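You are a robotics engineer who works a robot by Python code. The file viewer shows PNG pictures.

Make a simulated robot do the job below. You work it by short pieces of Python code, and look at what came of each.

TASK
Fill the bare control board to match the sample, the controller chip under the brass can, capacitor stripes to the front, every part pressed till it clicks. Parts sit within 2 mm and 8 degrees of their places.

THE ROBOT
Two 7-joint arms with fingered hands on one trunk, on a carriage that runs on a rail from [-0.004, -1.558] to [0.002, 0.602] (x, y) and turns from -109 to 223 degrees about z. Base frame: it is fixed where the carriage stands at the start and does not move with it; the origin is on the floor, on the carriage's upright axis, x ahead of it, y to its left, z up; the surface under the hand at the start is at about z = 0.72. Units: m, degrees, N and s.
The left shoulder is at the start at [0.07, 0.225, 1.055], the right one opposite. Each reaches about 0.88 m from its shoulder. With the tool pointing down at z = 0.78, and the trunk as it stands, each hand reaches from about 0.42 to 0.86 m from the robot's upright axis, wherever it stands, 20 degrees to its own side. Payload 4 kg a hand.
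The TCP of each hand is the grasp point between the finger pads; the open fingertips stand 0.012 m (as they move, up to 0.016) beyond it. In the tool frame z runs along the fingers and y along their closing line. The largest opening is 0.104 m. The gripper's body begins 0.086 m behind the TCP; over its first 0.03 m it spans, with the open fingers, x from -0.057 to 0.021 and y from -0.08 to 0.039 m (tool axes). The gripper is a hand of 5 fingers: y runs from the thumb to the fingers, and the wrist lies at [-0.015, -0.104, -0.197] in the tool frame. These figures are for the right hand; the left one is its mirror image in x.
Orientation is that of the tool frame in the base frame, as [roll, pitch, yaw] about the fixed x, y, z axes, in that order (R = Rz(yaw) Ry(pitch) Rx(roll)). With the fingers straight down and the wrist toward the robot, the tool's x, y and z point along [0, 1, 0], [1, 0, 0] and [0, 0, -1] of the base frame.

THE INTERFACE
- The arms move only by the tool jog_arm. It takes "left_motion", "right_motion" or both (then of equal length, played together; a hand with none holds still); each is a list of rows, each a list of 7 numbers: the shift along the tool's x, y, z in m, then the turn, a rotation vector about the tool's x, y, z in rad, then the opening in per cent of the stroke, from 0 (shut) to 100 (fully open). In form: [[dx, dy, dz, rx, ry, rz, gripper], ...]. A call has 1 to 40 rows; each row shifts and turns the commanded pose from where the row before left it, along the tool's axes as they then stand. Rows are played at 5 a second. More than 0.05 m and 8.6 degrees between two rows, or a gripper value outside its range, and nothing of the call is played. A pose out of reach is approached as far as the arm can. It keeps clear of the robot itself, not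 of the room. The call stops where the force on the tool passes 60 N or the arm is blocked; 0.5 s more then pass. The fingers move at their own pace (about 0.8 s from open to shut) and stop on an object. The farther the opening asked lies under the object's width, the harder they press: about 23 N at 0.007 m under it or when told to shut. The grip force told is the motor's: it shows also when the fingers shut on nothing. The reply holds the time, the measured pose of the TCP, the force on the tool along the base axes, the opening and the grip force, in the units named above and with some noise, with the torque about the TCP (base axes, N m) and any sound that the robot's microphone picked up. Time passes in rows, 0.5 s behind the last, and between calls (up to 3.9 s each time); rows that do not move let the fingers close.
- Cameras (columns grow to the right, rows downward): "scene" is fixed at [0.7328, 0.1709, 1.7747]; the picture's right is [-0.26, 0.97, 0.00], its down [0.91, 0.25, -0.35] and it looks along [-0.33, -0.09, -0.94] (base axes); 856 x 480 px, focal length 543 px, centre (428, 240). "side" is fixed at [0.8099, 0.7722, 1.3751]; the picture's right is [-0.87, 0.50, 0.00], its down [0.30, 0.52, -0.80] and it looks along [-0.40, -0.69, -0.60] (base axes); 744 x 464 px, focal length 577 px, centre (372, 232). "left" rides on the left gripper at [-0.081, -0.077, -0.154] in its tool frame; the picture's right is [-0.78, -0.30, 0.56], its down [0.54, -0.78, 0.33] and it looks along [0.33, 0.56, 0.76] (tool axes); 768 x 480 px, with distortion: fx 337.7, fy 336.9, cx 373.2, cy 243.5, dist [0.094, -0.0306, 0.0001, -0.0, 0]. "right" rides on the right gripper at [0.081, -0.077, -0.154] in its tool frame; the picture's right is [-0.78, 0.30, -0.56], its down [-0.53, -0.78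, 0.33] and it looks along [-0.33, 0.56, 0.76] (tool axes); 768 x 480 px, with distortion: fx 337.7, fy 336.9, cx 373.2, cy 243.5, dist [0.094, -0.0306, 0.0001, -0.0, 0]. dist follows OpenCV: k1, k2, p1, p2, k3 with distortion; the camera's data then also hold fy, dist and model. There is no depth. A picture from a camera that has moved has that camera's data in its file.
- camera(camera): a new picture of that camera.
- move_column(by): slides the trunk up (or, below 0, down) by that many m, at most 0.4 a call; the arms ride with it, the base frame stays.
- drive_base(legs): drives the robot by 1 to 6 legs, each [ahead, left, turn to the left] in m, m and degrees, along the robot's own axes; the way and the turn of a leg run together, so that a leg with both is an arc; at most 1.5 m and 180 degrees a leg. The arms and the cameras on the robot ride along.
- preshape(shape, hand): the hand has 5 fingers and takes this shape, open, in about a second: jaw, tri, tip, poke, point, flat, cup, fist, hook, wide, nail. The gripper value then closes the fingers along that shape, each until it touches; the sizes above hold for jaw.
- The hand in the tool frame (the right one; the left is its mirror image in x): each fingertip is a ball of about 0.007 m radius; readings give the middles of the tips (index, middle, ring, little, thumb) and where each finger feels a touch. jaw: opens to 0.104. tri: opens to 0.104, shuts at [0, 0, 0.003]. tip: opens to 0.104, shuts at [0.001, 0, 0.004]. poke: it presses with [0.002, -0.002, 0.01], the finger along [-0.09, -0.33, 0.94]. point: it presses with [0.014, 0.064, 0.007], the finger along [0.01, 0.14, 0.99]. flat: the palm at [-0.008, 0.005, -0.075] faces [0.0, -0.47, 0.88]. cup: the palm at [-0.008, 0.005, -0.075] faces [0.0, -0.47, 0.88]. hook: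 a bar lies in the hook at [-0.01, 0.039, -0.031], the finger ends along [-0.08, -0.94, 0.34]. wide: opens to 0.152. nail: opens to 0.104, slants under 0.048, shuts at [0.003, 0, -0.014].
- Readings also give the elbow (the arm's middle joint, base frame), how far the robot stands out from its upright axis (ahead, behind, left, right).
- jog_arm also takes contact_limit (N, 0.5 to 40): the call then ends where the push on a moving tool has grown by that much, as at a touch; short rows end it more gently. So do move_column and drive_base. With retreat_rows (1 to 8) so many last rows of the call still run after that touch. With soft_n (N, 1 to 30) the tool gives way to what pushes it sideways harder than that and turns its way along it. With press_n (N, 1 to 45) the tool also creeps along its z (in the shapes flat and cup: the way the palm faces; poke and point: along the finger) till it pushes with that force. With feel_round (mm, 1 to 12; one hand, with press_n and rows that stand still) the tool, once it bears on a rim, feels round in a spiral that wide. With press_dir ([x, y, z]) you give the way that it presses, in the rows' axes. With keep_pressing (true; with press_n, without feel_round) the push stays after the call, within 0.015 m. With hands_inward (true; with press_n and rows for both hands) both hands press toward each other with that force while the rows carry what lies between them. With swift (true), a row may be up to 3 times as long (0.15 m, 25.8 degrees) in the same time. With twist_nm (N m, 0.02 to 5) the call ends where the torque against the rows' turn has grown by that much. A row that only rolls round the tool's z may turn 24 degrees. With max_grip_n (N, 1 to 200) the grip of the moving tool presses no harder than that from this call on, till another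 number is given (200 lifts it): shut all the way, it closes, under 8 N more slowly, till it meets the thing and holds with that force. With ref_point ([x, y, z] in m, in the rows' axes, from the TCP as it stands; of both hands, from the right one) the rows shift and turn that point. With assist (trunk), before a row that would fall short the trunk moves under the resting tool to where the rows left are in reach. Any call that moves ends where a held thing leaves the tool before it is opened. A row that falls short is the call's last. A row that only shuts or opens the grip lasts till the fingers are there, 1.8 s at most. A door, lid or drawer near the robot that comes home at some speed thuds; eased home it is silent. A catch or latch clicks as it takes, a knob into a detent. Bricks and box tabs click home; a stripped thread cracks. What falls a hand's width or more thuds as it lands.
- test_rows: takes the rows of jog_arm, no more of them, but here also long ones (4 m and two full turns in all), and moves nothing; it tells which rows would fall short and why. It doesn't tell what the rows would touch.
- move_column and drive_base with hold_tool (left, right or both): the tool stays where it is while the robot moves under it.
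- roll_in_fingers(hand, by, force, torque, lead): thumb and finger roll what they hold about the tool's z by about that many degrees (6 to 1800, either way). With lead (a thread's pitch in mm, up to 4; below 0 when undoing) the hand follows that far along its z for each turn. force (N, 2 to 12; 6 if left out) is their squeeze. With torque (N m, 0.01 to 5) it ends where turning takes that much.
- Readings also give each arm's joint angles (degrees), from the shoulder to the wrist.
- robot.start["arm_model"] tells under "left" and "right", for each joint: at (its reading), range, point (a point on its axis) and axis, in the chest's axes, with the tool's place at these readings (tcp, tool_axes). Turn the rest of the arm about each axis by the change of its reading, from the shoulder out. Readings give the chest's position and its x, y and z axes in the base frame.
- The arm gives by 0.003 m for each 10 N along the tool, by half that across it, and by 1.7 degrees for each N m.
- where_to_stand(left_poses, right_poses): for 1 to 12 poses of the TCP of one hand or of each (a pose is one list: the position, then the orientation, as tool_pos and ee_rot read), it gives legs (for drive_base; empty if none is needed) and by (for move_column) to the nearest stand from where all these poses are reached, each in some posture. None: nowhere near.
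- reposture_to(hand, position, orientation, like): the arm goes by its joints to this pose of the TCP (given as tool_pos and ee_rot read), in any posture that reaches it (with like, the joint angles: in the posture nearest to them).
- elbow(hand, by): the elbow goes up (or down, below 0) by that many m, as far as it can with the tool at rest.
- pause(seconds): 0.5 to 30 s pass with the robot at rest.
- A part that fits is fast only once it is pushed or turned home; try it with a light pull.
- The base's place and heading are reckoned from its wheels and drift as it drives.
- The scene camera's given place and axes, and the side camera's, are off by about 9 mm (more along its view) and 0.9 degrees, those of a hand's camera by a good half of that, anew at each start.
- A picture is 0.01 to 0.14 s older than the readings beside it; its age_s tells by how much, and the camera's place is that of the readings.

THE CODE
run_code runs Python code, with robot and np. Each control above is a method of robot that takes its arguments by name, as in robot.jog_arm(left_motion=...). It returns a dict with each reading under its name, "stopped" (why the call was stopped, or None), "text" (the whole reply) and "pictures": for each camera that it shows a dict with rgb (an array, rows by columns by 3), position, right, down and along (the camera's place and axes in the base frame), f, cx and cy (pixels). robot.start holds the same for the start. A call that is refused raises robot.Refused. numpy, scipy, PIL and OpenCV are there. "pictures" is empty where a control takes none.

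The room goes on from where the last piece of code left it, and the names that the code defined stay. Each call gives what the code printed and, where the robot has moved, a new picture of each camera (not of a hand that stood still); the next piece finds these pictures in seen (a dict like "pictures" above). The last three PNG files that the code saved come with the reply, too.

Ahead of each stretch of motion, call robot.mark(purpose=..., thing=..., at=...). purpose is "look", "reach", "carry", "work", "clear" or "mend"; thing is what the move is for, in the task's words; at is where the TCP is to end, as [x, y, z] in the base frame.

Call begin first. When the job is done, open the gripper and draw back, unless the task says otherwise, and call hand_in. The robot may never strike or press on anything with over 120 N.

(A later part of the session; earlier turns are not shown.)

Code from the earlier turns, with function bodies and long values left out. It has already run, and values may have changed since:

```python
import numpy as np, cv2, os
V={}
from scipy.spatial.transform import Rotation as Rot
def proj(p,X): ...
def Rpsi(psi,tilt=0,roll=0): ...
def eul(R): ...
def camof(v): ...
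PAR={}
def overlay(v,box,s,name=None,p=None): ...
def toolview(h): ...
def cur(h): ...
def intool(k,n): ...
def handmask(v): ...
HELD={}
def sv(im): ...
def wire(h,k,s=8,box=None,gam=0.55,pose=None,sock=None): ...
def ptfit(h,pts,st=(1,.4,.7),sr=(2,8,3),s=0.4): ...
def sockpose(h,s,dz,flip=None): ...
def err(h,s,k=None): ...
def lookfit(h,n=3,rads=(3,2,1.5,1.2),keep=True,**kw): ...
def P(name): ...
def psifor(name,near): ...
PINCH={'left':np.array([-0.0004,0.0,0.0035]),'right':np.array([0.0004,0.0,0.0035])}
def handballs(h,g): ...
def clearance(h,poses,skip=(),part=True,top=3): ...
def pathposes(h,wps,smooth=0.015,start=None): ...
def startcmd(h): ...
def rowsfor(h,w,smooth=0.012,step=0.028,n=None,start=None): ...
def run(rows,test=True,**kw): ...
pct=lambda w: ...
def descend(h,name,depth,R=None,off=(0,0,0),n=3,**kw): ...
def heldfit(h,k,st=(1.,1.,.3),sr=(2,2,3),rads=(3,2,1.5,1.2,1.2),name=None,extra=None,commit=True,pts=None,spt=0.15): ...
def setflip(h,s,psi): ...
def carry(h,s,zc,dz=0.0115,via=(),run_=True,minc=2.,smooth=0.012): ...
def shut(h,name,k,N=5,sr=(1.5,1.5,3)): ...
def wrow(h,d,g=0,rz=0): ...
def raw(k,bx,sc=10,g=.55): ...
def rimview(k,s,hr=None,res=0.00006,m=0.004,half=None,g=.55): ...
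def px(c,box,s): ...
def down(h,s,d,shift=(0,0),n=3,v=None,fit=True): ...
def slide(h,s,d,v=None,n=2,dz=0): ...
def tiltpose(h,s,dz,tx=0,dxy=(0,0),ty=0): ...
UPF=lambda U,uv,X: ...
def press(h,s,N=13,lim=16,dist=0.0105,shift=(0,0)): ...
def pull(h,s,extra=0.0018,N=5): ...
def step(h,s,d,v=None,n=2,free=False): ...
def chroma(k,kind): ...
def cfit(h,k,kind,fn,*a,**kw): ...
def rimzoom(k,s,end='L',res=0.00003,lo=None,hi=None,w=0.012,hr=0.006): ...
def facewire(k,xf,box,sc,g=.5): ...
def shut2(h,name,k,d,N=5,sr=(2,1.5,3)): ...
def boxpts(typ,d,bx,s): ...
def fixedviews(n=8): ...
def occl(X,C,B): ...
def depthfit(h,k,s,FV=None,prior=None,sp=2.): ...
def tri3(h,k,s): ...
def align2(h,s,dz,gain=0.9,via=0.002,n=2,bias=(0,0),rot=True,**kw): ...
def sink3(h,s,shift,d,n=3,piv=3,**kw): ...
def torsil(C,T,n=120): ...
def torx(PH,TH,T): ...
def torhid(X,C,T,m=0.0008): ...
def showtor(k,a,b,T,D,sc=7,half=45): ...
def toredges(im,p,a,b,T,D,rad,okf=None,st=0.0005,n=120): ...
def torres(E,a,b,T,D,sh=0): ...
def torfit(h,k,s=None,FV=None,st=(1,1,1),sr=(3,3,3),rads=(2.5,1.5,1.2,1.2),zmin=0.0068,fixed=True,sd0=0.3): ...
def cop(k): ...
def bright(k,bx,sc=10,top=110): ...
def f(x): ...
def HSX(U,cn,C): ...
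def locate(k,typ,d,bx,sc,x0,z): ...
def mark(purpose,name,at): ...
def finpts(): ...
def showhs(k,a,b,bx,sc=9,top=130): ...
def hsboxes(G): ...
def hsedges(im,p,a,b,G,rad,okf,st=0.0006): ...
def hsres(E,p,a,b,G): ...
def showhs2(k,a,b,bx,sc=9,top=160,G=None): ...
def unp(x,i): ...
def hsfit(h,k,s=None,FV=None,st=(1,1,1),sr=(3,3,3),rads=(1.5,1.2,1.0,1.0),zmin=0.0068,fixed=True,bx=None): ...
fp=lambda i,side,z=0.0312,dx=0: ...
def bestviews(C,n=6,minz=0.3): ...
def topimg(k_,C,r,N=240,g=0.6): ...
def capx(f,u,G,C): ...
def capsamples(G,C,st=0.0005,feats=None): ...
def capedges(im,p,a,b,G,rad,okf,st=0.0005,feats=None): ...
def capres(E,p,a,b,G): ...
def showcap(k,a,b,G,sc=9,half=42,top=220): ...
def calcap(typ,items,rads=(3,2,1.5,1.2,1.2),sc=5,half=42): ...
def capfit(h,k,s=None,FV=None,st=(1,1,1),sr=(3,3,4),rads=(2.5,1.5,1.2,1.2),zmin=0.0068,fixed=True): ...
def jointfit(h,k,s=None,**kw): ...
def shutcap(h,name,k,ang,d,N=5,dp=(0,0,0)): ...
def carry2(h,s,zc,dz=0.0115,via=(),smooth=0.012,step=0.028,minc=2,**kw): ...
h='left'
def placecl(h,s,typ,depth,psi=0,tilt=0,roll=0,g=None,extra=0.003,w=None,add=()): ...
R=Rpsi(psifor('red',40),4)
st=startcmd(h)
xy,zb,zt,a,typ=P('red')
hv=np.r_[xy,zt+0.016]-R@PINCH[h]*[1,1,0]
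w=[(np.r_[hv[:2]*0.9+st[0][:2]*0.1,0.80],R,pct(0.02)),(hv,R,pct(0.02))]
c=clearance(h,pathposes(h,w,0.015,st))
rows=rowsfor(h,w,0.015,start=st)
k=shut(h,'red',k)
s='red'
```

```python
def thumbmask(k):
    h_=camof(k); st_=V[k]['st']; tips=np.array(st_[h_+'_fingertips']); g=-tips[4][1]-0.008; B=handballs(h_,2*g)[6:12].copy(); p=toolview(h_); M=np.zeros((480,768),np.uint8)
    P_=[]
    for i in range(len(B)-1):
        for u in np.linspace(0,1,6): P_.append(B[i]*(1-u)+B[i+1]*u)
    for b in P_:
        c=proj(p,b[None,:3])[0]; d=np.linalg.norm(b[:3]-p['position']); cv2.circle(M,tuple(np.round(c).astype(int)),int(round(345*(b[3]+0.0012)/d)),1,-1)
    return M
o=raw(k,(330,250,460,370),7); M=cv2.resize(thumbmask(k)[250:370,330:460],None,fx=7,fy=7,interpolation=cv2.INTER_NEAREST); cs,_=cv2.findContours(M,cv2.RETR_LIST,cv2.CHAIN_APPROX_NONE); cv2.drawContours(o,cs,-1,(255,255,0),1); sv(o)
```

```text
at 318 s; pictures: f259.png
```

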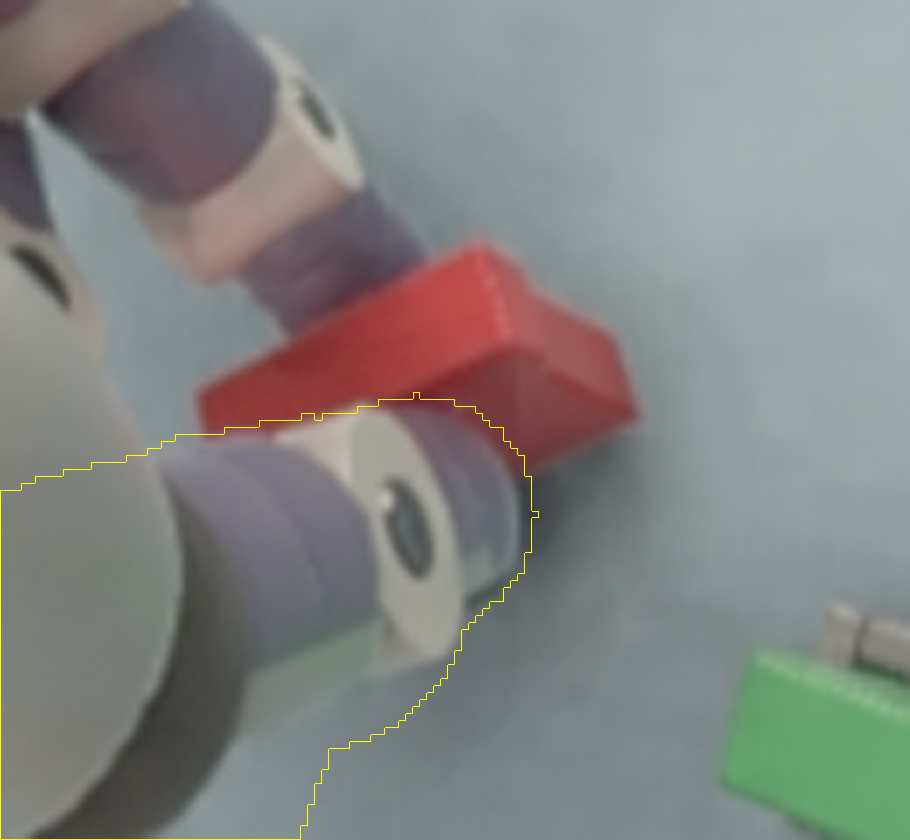

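```python
handmask0=globals().get('handmask0',handmask)
def partmask(k):
    h_=camof(k); M=cv2.dilate(thumbmask(k),np.ones((4,4),np.uint8)); X=lambda x,y,r:(x,y,r) if h_=='left' else (750-x,y-13,r+2)
    for c in (X(285,318,53),X(312,345,50),X(305,320,45)): cv2.circle(M,(int(c[0]),int(c[1])),int(c[2]),1,-1)
    return M
def pm(fn,*a,**kw):
    globals()['handmask']=partmask
    try: return fn(*a,**kw)
    finally: globals()['handmask']=handmask0
jointfitD=globals().get('jointfitD',jointfit)
def jointfit(h,k,s=None,**kw): return pm(jointfitD,h,k,s,**kw)
o=pm(heldfit,h,k,st=(1,1.5,.2),sr=(4,1.5,4),rads=(3,2.5,1.5,1.2,1.2)); sv(np.hstack([o[:760],wire(h,k,8)]))
setflip(h,s,0); carry(h,s,0.80,run_=False); print(eul(sockpose(h,s,0)[1]))
```

```text
heldfit d [ 0.23  1.07 -0.01] [ 3.2 -0.6  1.8] sd [0.13 0.13 0.2 ] [0.4 0.5 0.5] n 92 med 0.21
held red bottom [-0.34 -0.29 22.08] turned since grasp (part axes) [ 6.2 -0.4 -1.3]
flip 0 psi at socket 1.3
clearance left [(7.6, 'B_yellow.top', (48, 6)), (10.0, 'mat', (0, 27)), (12.5, 'P_lcapL', (21, 35))]
NOT RUN
[177.8748521    0.39100185  91.28172553]
at 318 s; pictures: f260.png
```

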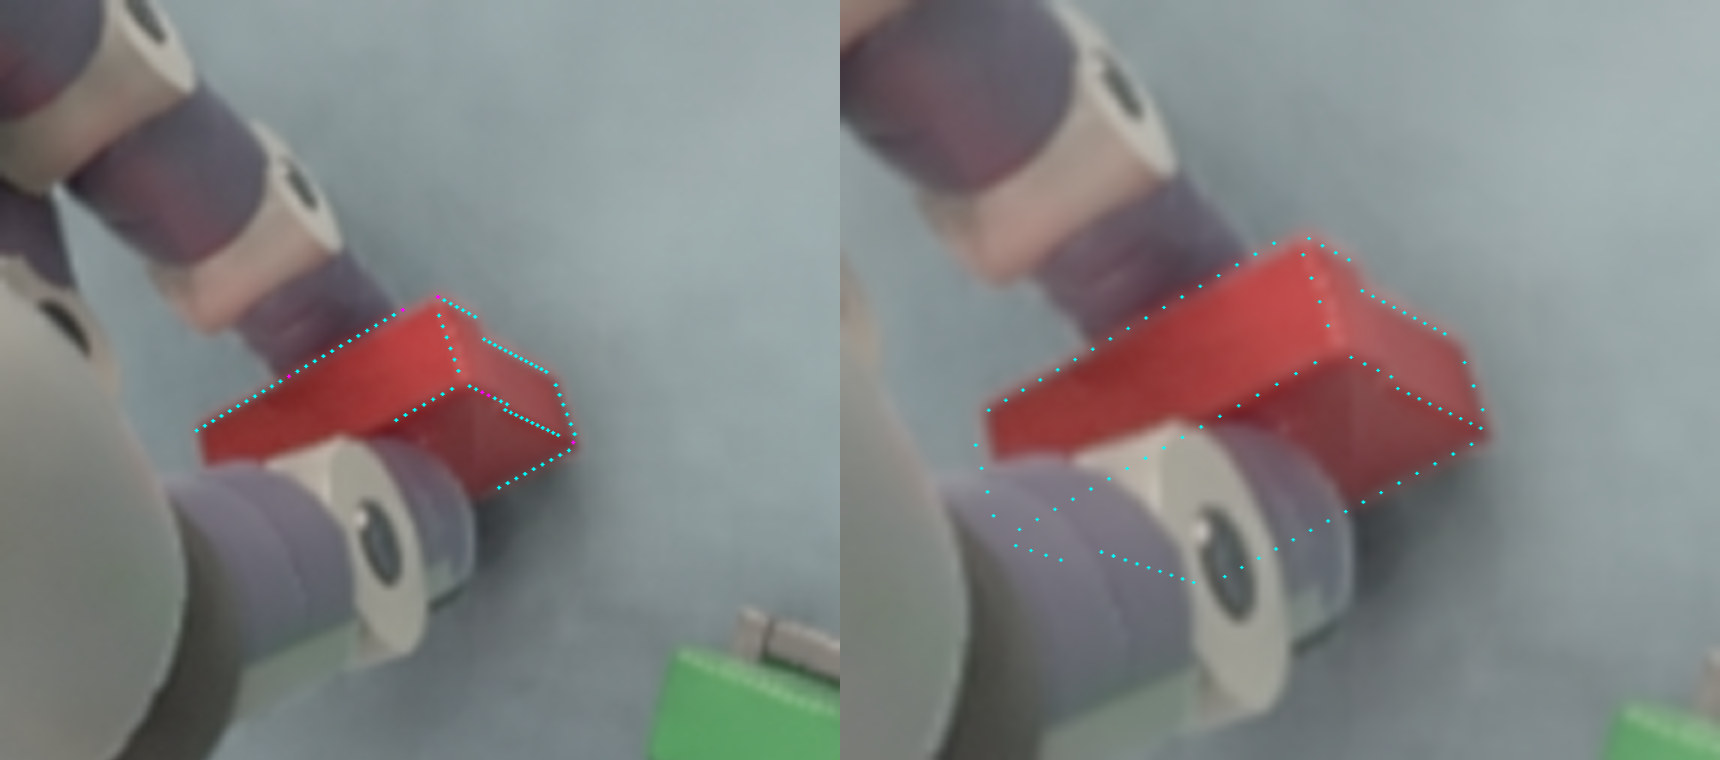

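```python
k=carry2(h,s,0.80,dz=0.012); sv(wire(h,k,8))
```

```text
clearance left [(7.8, 'B_yellow.top', (48, 6)), (10.0, 'mat', (0, 27)), (12.5, 'P_lcapL', (21, 35))]
end eul [177.9   0.4  91.3]
t 320.4 | left pos [0.3483, 0.1688, 0.7754] rot [177.8, 1.0, 91.6] F [-0.17, 0.14, -0.21] w 0.0 gf 4.7 tips [-0.0008, 0.0086, 0.0052] [-0.0009, -0.0089, 0.0031] touch [[-0.0006, 0.0045, 0.0051], None, None, None, [-0.0011, -0.005, 0.0034]] || left joints allow a turn about the tool's z of: [300.0, -90.0]
left44 tcp [348.3 168.3 775.7] eul [177.85   1.06  91.64] | corr [-0.5 -0.1 -0. ] reading-true [-0.   0.5 -0.3] n 2058 med 0.2
joint d [-0.54  0.53  1.73] [ 1.5 -2.1 -1.3] shrink -0.13 sd [0.24 0.22 0.44] [0.6 0.7 0.6] {'h': (90, 0.28), 'side': (37, 0.64)} V 23.77
>> red: bottom - socket (mm) [ 2.31 -2.28 11.17] rot [-2.9  1.4  1.5]
at 320 s; pictures: scene, left, side, f261.png, f262.png
```

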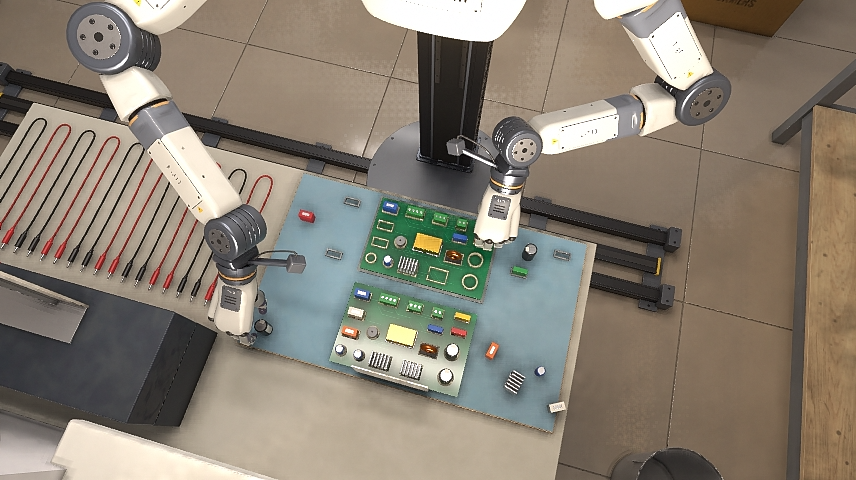

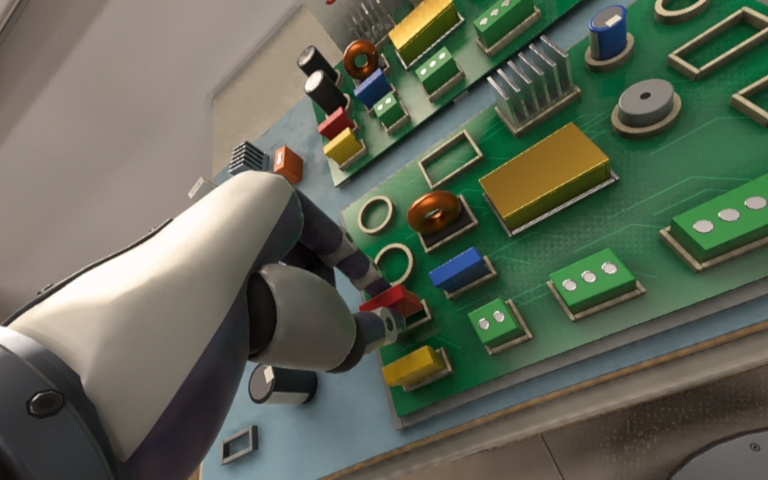

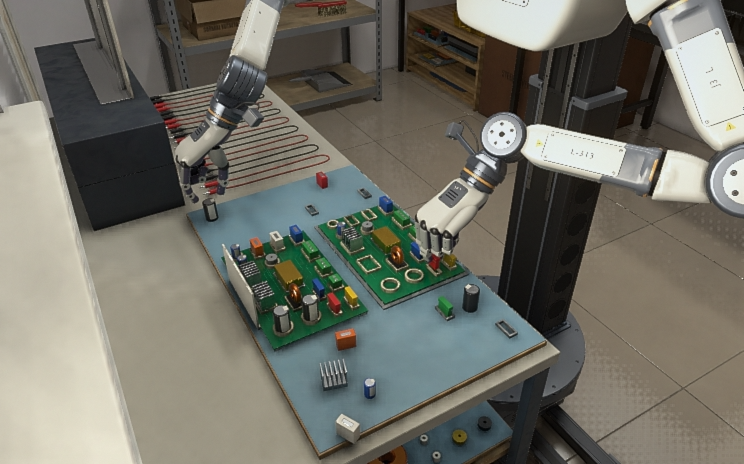

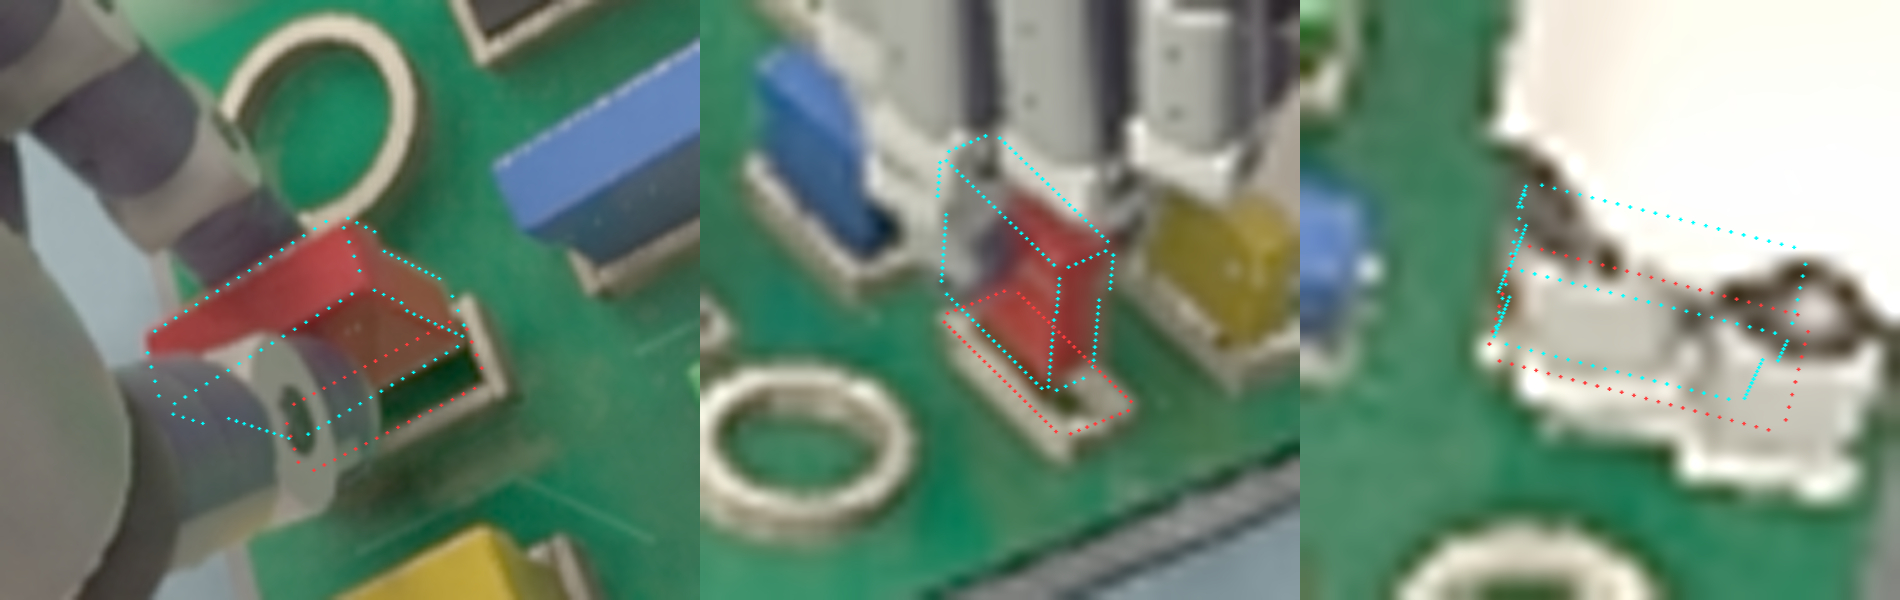

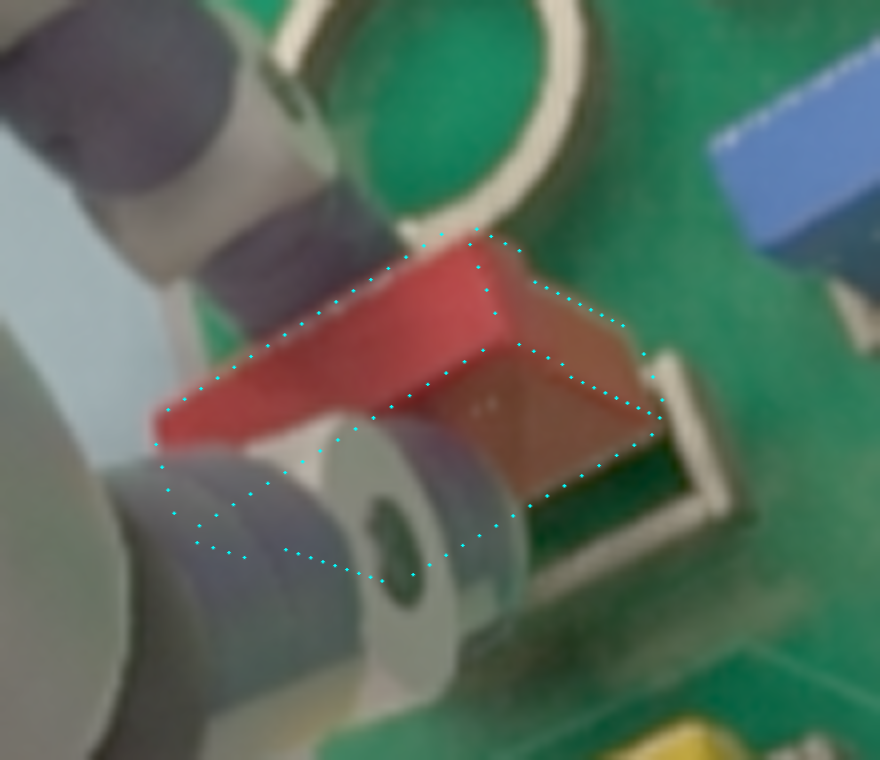

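```python
H=HELD[h]; H['p']=np.array([-0.0006,-0.0001,0.0221]); H['R']=Rot.from_rotvec(np.radians([6.5,0,0])).as_matrix()@H['R0']
o=pm(cfit,h,k,'red',heldfit,st=(1,1,.15),sr=(3,3,4),rads=(3,2.5,1.5,1.2,1.2)); err(h,s,k); sv(np.hstack([o[:760],wire(h,k,8)])); sv(tri3(h,k,s))
```

```text
heldfit d [-0.56 -0.46  0.01] [-0.6 -0.6  2.1] sd [0.15 0.11 0.15] [0.5 0.7 0.5] n 86 med 0.23
held red bottom [-1.37 -0.38 22.1 ] turned since grasp (part axes) [ 5.9  0.7 -2.1]
>> red: bottom - socket (mm) [ 2.09 -2.05 12.82] rot [-1.7 -0.4 -0.5]
at 320 s; pictures: f263.png, f264.png
```

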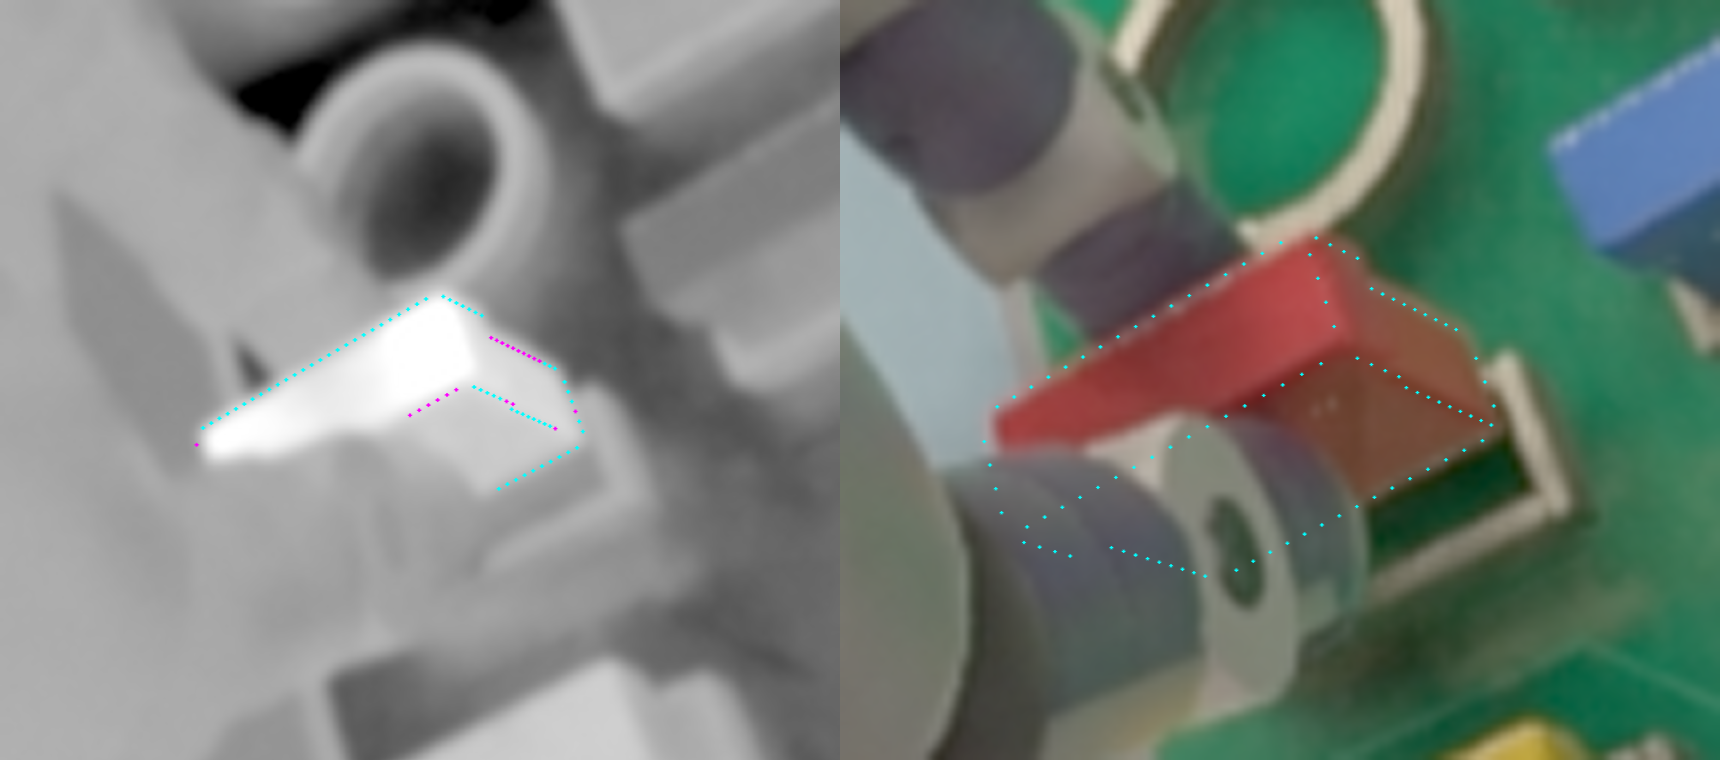

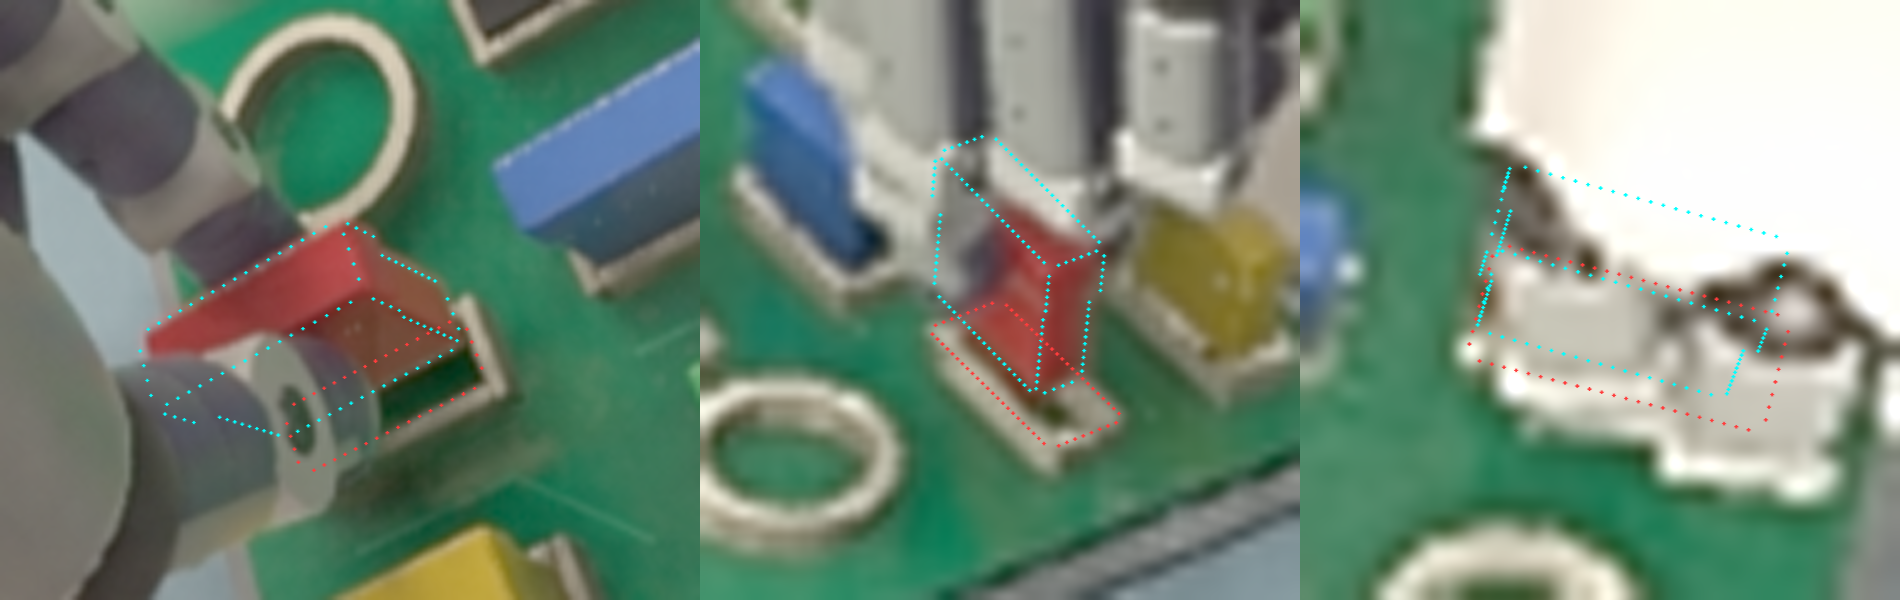

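```python
k=align2(h,s,0.0078,st=(.5,.5,.2),sr=(1.5,1.5,1.5),kind='red',zmin=0.005); sv(np.hstack([wire(h,k,8),raw(k,(385,280,440,327),16)[:760]if False else cv2.resize(raw(k,(385,280,440,328),16),(871,760))])); sv(rimview(k,s))
```

```text
t 321.3 | left pos [0.3455, 0.1689, 0.7703] rot [178.3, -1.0, 92.3] F [-0.16, -0.02, 0.35] w 0.0 gf 4.8 tips [-0.0008, 0.0086, 0.0052] [-0.0016, -0.0106, 0.0037] touch [[-0.0009, 0.0052, 0.0049], None, None, None, [-0.0012, -0.0047, 0.0034]] || left joints allow a turn about the tool's z of: [300.0, -90.0]
left45 tcp [346.2 169.6 770.3] eul [178.32  -0.96  92.17] | corr [-0.  -0.1 -0.1] reading-true [-0.7 -0.7 -0. ] n 1943 med 0.23
joint d [-0.28  0.1   0.1 ] [ 0.1 -1.3 -3.2] shrink 0.2 sd [0.18 0.12 0.19] [0.5 0.7 0.6] {'h': (83, 0.18), 'side': (30, 0.51)} V 22.22
>> red: bottom - socket (mm) [-0.05 -0.69  7.34] rot [-1.1  0.2  3.1]
at 321 s; pictures: scene, left, side, f265.png, f266.png, f267.png
```

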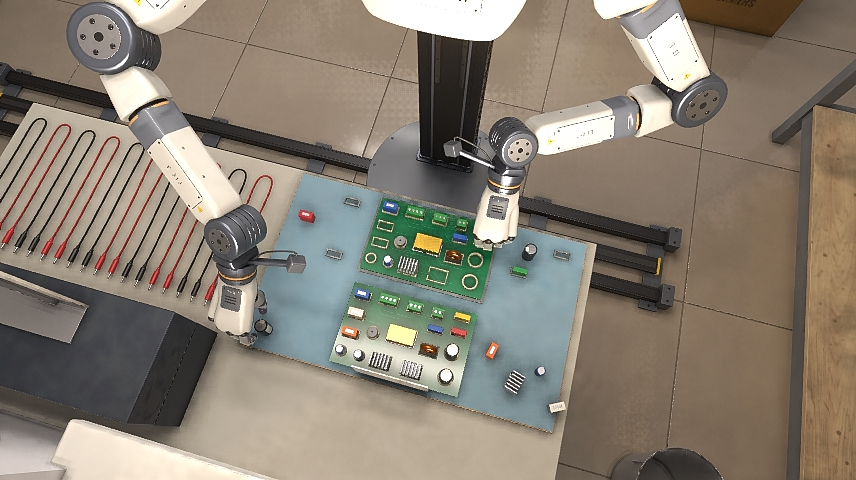

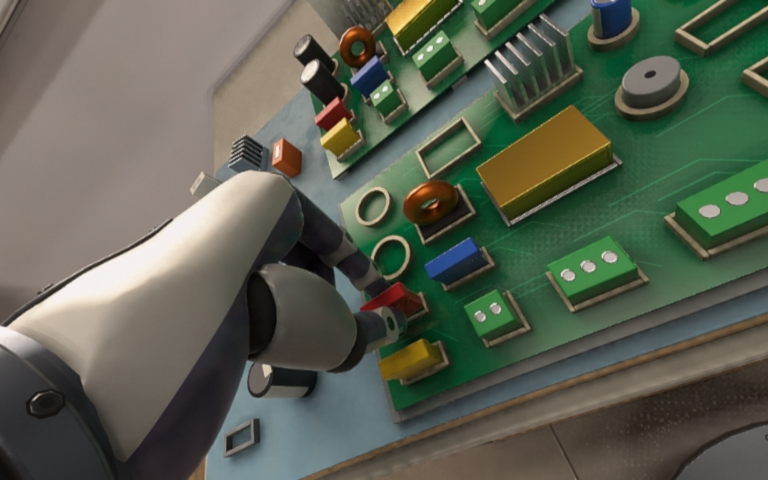

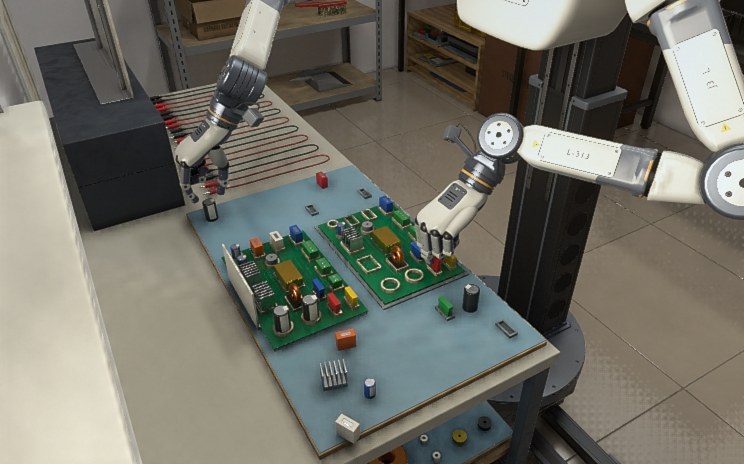

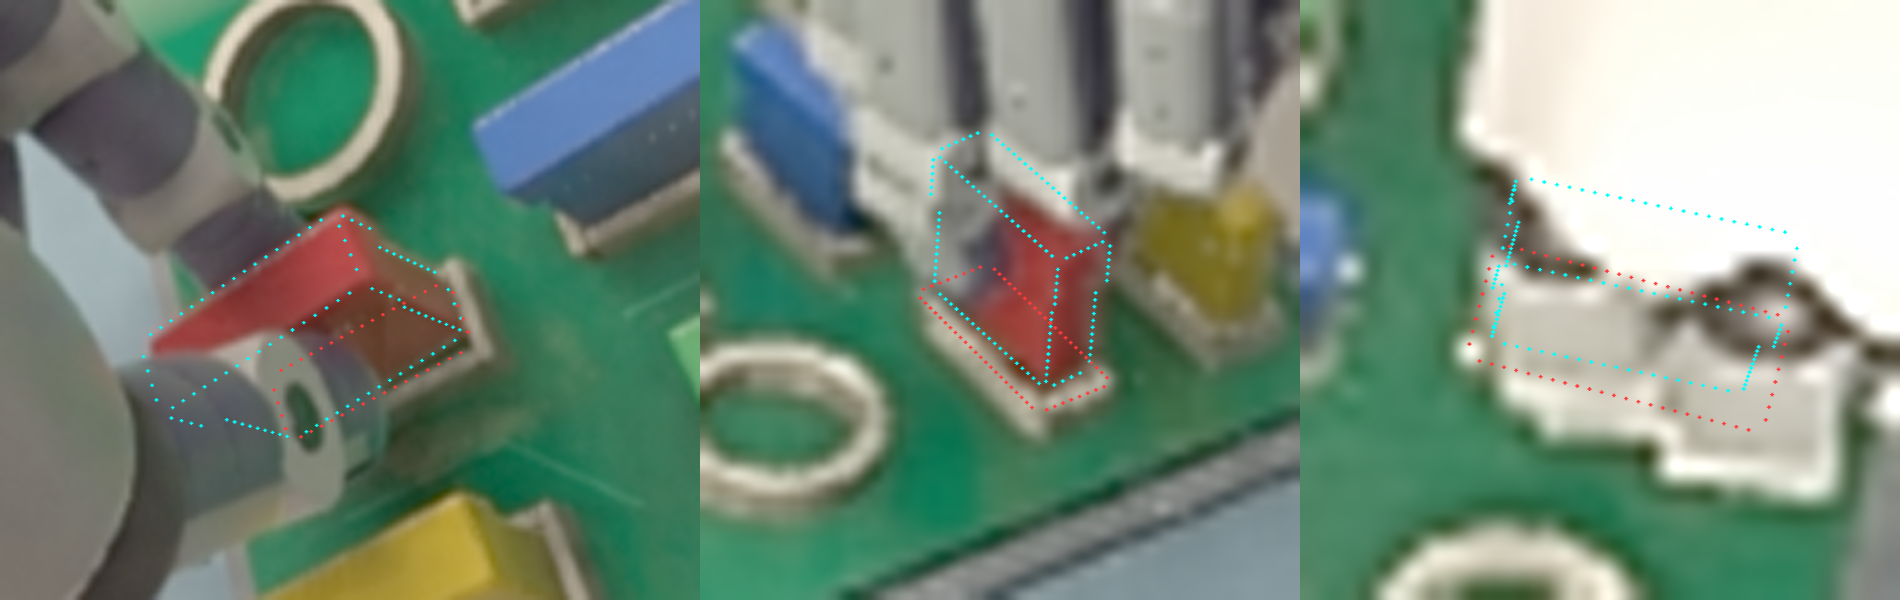

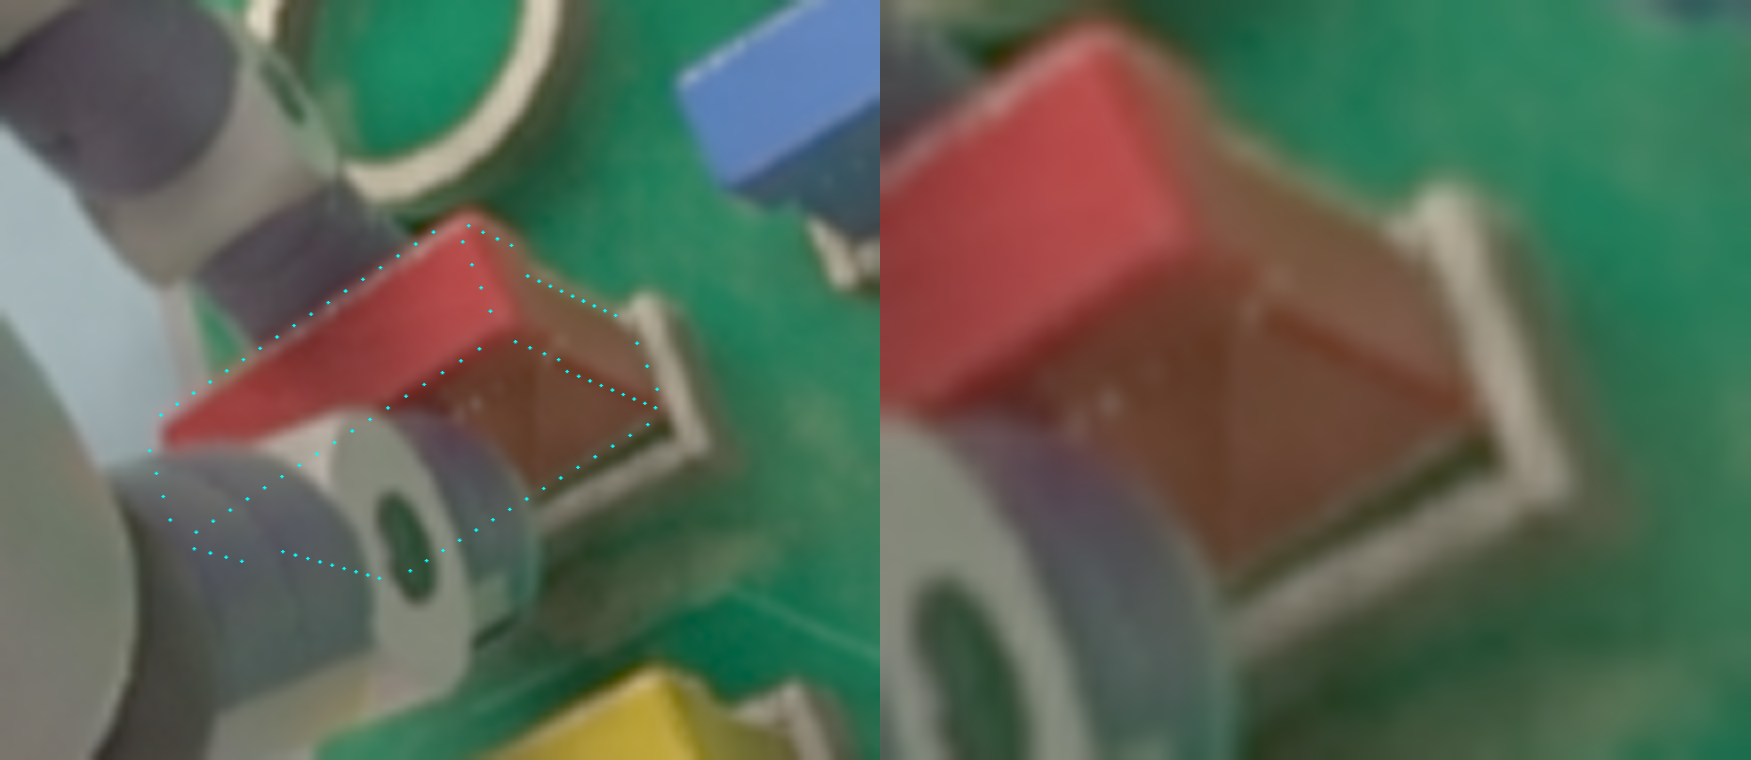

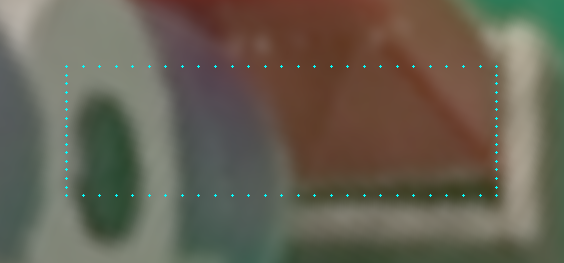

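```python
bxw=(340,255,450,350)
L2,W2,L1,W1,Hh=PAR['fuse.L2'],PAR['fuse.W2'],PAR['fuse.L'],PAR['fuse.W'],PAR['fuse.H']
sx=-np.sign(H['R'][0,0]); sy=np.sign(H['R'][1,1])   # sx: picture-right end ; sy: index side
pts=[(np.array([sx*L2/2,sy*W2/2,Hh]),px((470,204),bxw,8)),(np.array([sx*L2/2,-sy*W2/2,Hh]),px((510,324),bxw,8)),(np.array([-sx*L2/2,sy*W2/2,Hh]),px((156,428),bxw,8)),(np.array([sx*L1/2,-sy*W1/2,0]),px((666,418),bxw,8)),(np.array([sx*L1/2,sy*W1/2,0]),px((634,328),bxw,8))]
ptfit(h,pts,st=(1,1,.1),sr=(3,4,6)); err(h,s,k); a1=wire(h,k,8)
o=pm(cfit,h,k,'red',heldfit,st=(.5,.5,.1),sr=(2,3,4),rads=(1.5,1.2,1.2)); err(h,s,k); a2=wire(h,k,8)
o=pm(heldfit,h,k,st=(.5,.5,.1),sr=(2,3,4),rads=(1.2,1.2)); err(h,s,k)
sv(np.hstack([a1,a2])); sv(tri3(h,k,s))
```

```text
res [-0.5  0.6  0.5 -0.3 -0.8 -0.3  0.9 -0.1 -0.3  0. ] [-0.72 -0.19  0.02]
held red bottom [-2.08 -1.03 22.23] turned since grasp (part axes) [ 7.9 -0.4  2.9]
>> red: bottom - socket (mm) [-0.86 -0.71  7.25] rot [1.1 2.2 5.1]
heldfit d [-0.27  0.06  0.01] [-2.5  1.6 -1.3] sd [0.12 0.1  0.1 ] [0.4 0.6 0.6] n 96 med 0.42
held red bottom [-1.82 -0.09 22.32] turned since grasp (part axes) [ 5.4 -2.   4.2]
>> red: bottom - socket (mm) [ 0.07 -0.41  7.19] rot [ 2.6 -0.3  6.5]
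heldfit d [0.15 0.   0.  ] [ 1.5 -1.8  0.6] sd [0.11 0.14 0.1 ] [0.5 0.6 0.7] n 99 med 0.24
held red bottom [-2.28 -0.6  22.25] turned since grasp (part axes) [ 6.9 -0.2  3.7]
>> red: bottom - socket (mm) [-0.43 -0.89  7.24] rot [0.8 1.2 5.8]
at 321 s; pictures: f268.png, f269.png
```

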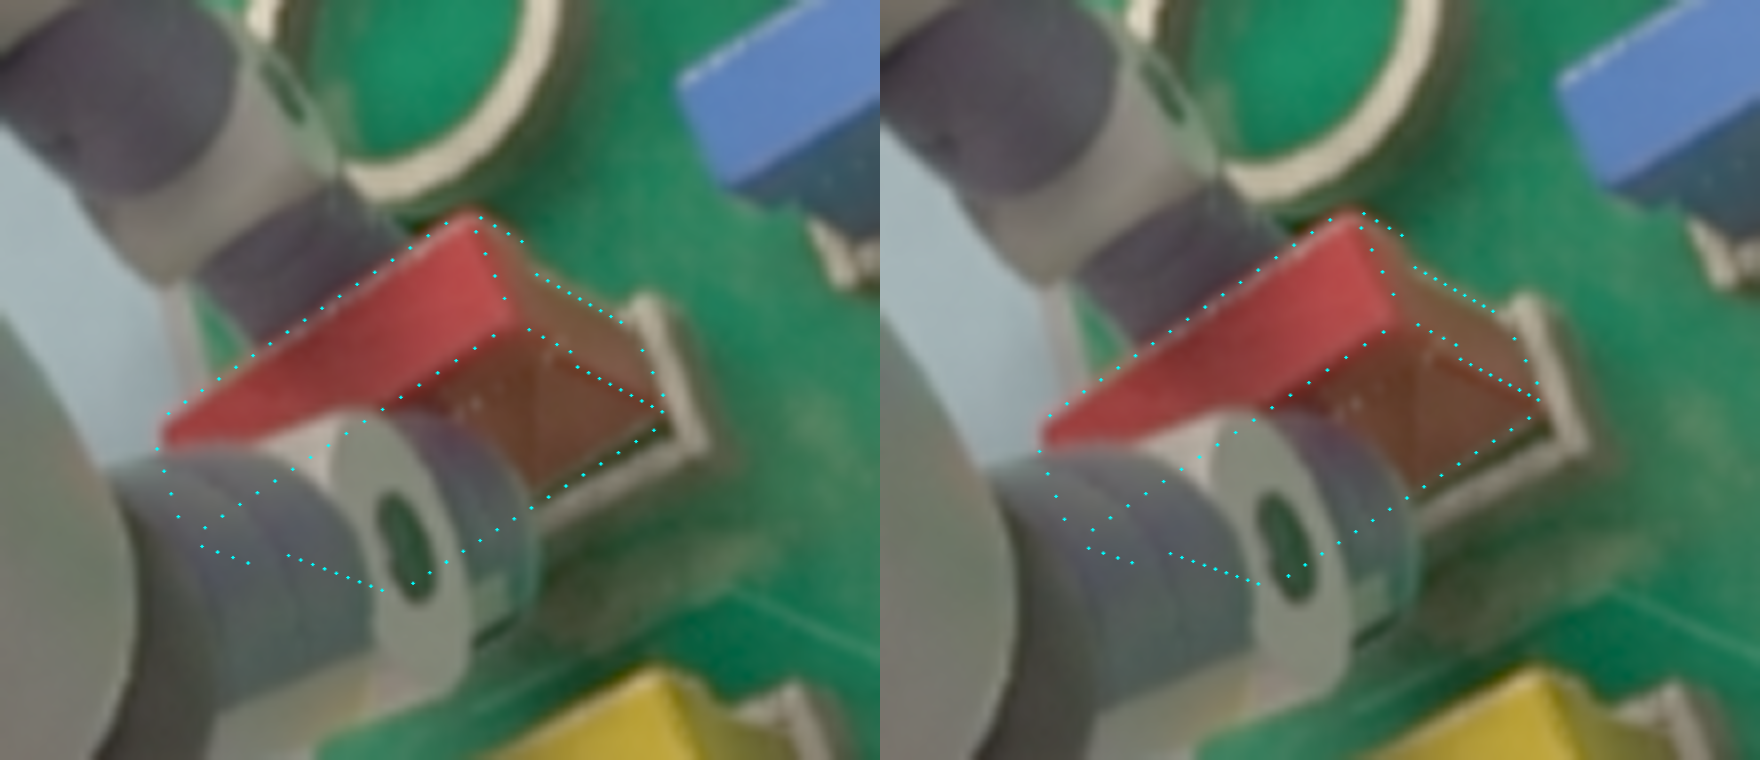

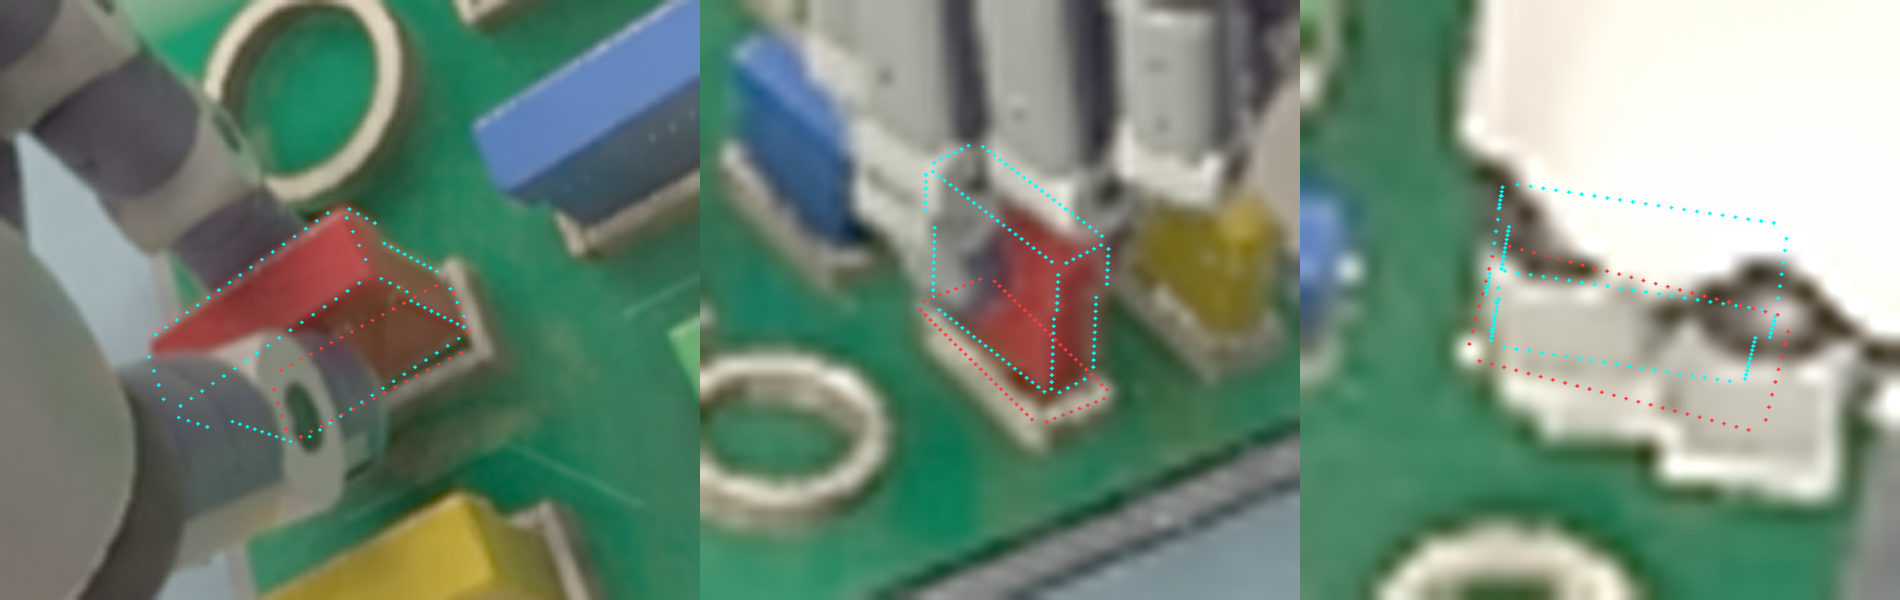

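```python
mark('work','red',cur(h)[0]+[0.0004,0.0008,-0.0035])
run({h:[wrow(h,(0.25,0.75,0.1),rz=-5.0),[0]*7]+[wrow(h,(0,0,-1.15))]*3+[[0]*7]*3},test=False); k=lookfit(h,keep=False)
jointfit(h,k,s,st=(.5,.5,.3),sr=(2,3,4),rads=(2.5,1.5,1.2,1.2),zmin=0.008); sv(tri3(h,k,s)); sv(np.hstack([wire(h,k,8),cv2.resize(raw(k,(385,280,440,328),16),(871,760))]))
```

```text
t 323.0 | left pos [0.3476, 0.171, 0.7687] rot [177.9, -1.1, 87.2] F [-0.27, -0.11, 0.11] w 0.0 gf 5.1 tips [-0.0008, 0.0086, 0.0052] [-0.0011, -0.0102, 0.0043] touch [[-0.0013, 0.0049, 0.005], None, None, None, [-0.0008, -0.0054, 0.0041]] || left joints allow a turn about the tool's z of: [290.0, -90.0]
left46 tcp [346.4 170.2 768.2] eul [177.85  -1.02  87.04] | corr [-0.8  0.9  1.2] reading-true [1.2 0.8 0.5] n 1945 med 0.22
joint d [ 0.4   0.16 -0.09] [ 1.3 -0.1  1.3] shrink 0.06 sd [0.21 0.21 0.28] [1.1 1.  0.7] {'h': (80, 0.15), 'side': (19, 0.3)} V 22.15
>> red: bottom - socket (mm) [-0.51  0.17  5.23] rot [ 0.9  2.  -0.6]
at 323 s; pictures: scene, left, side, f270.png, f271.png
```

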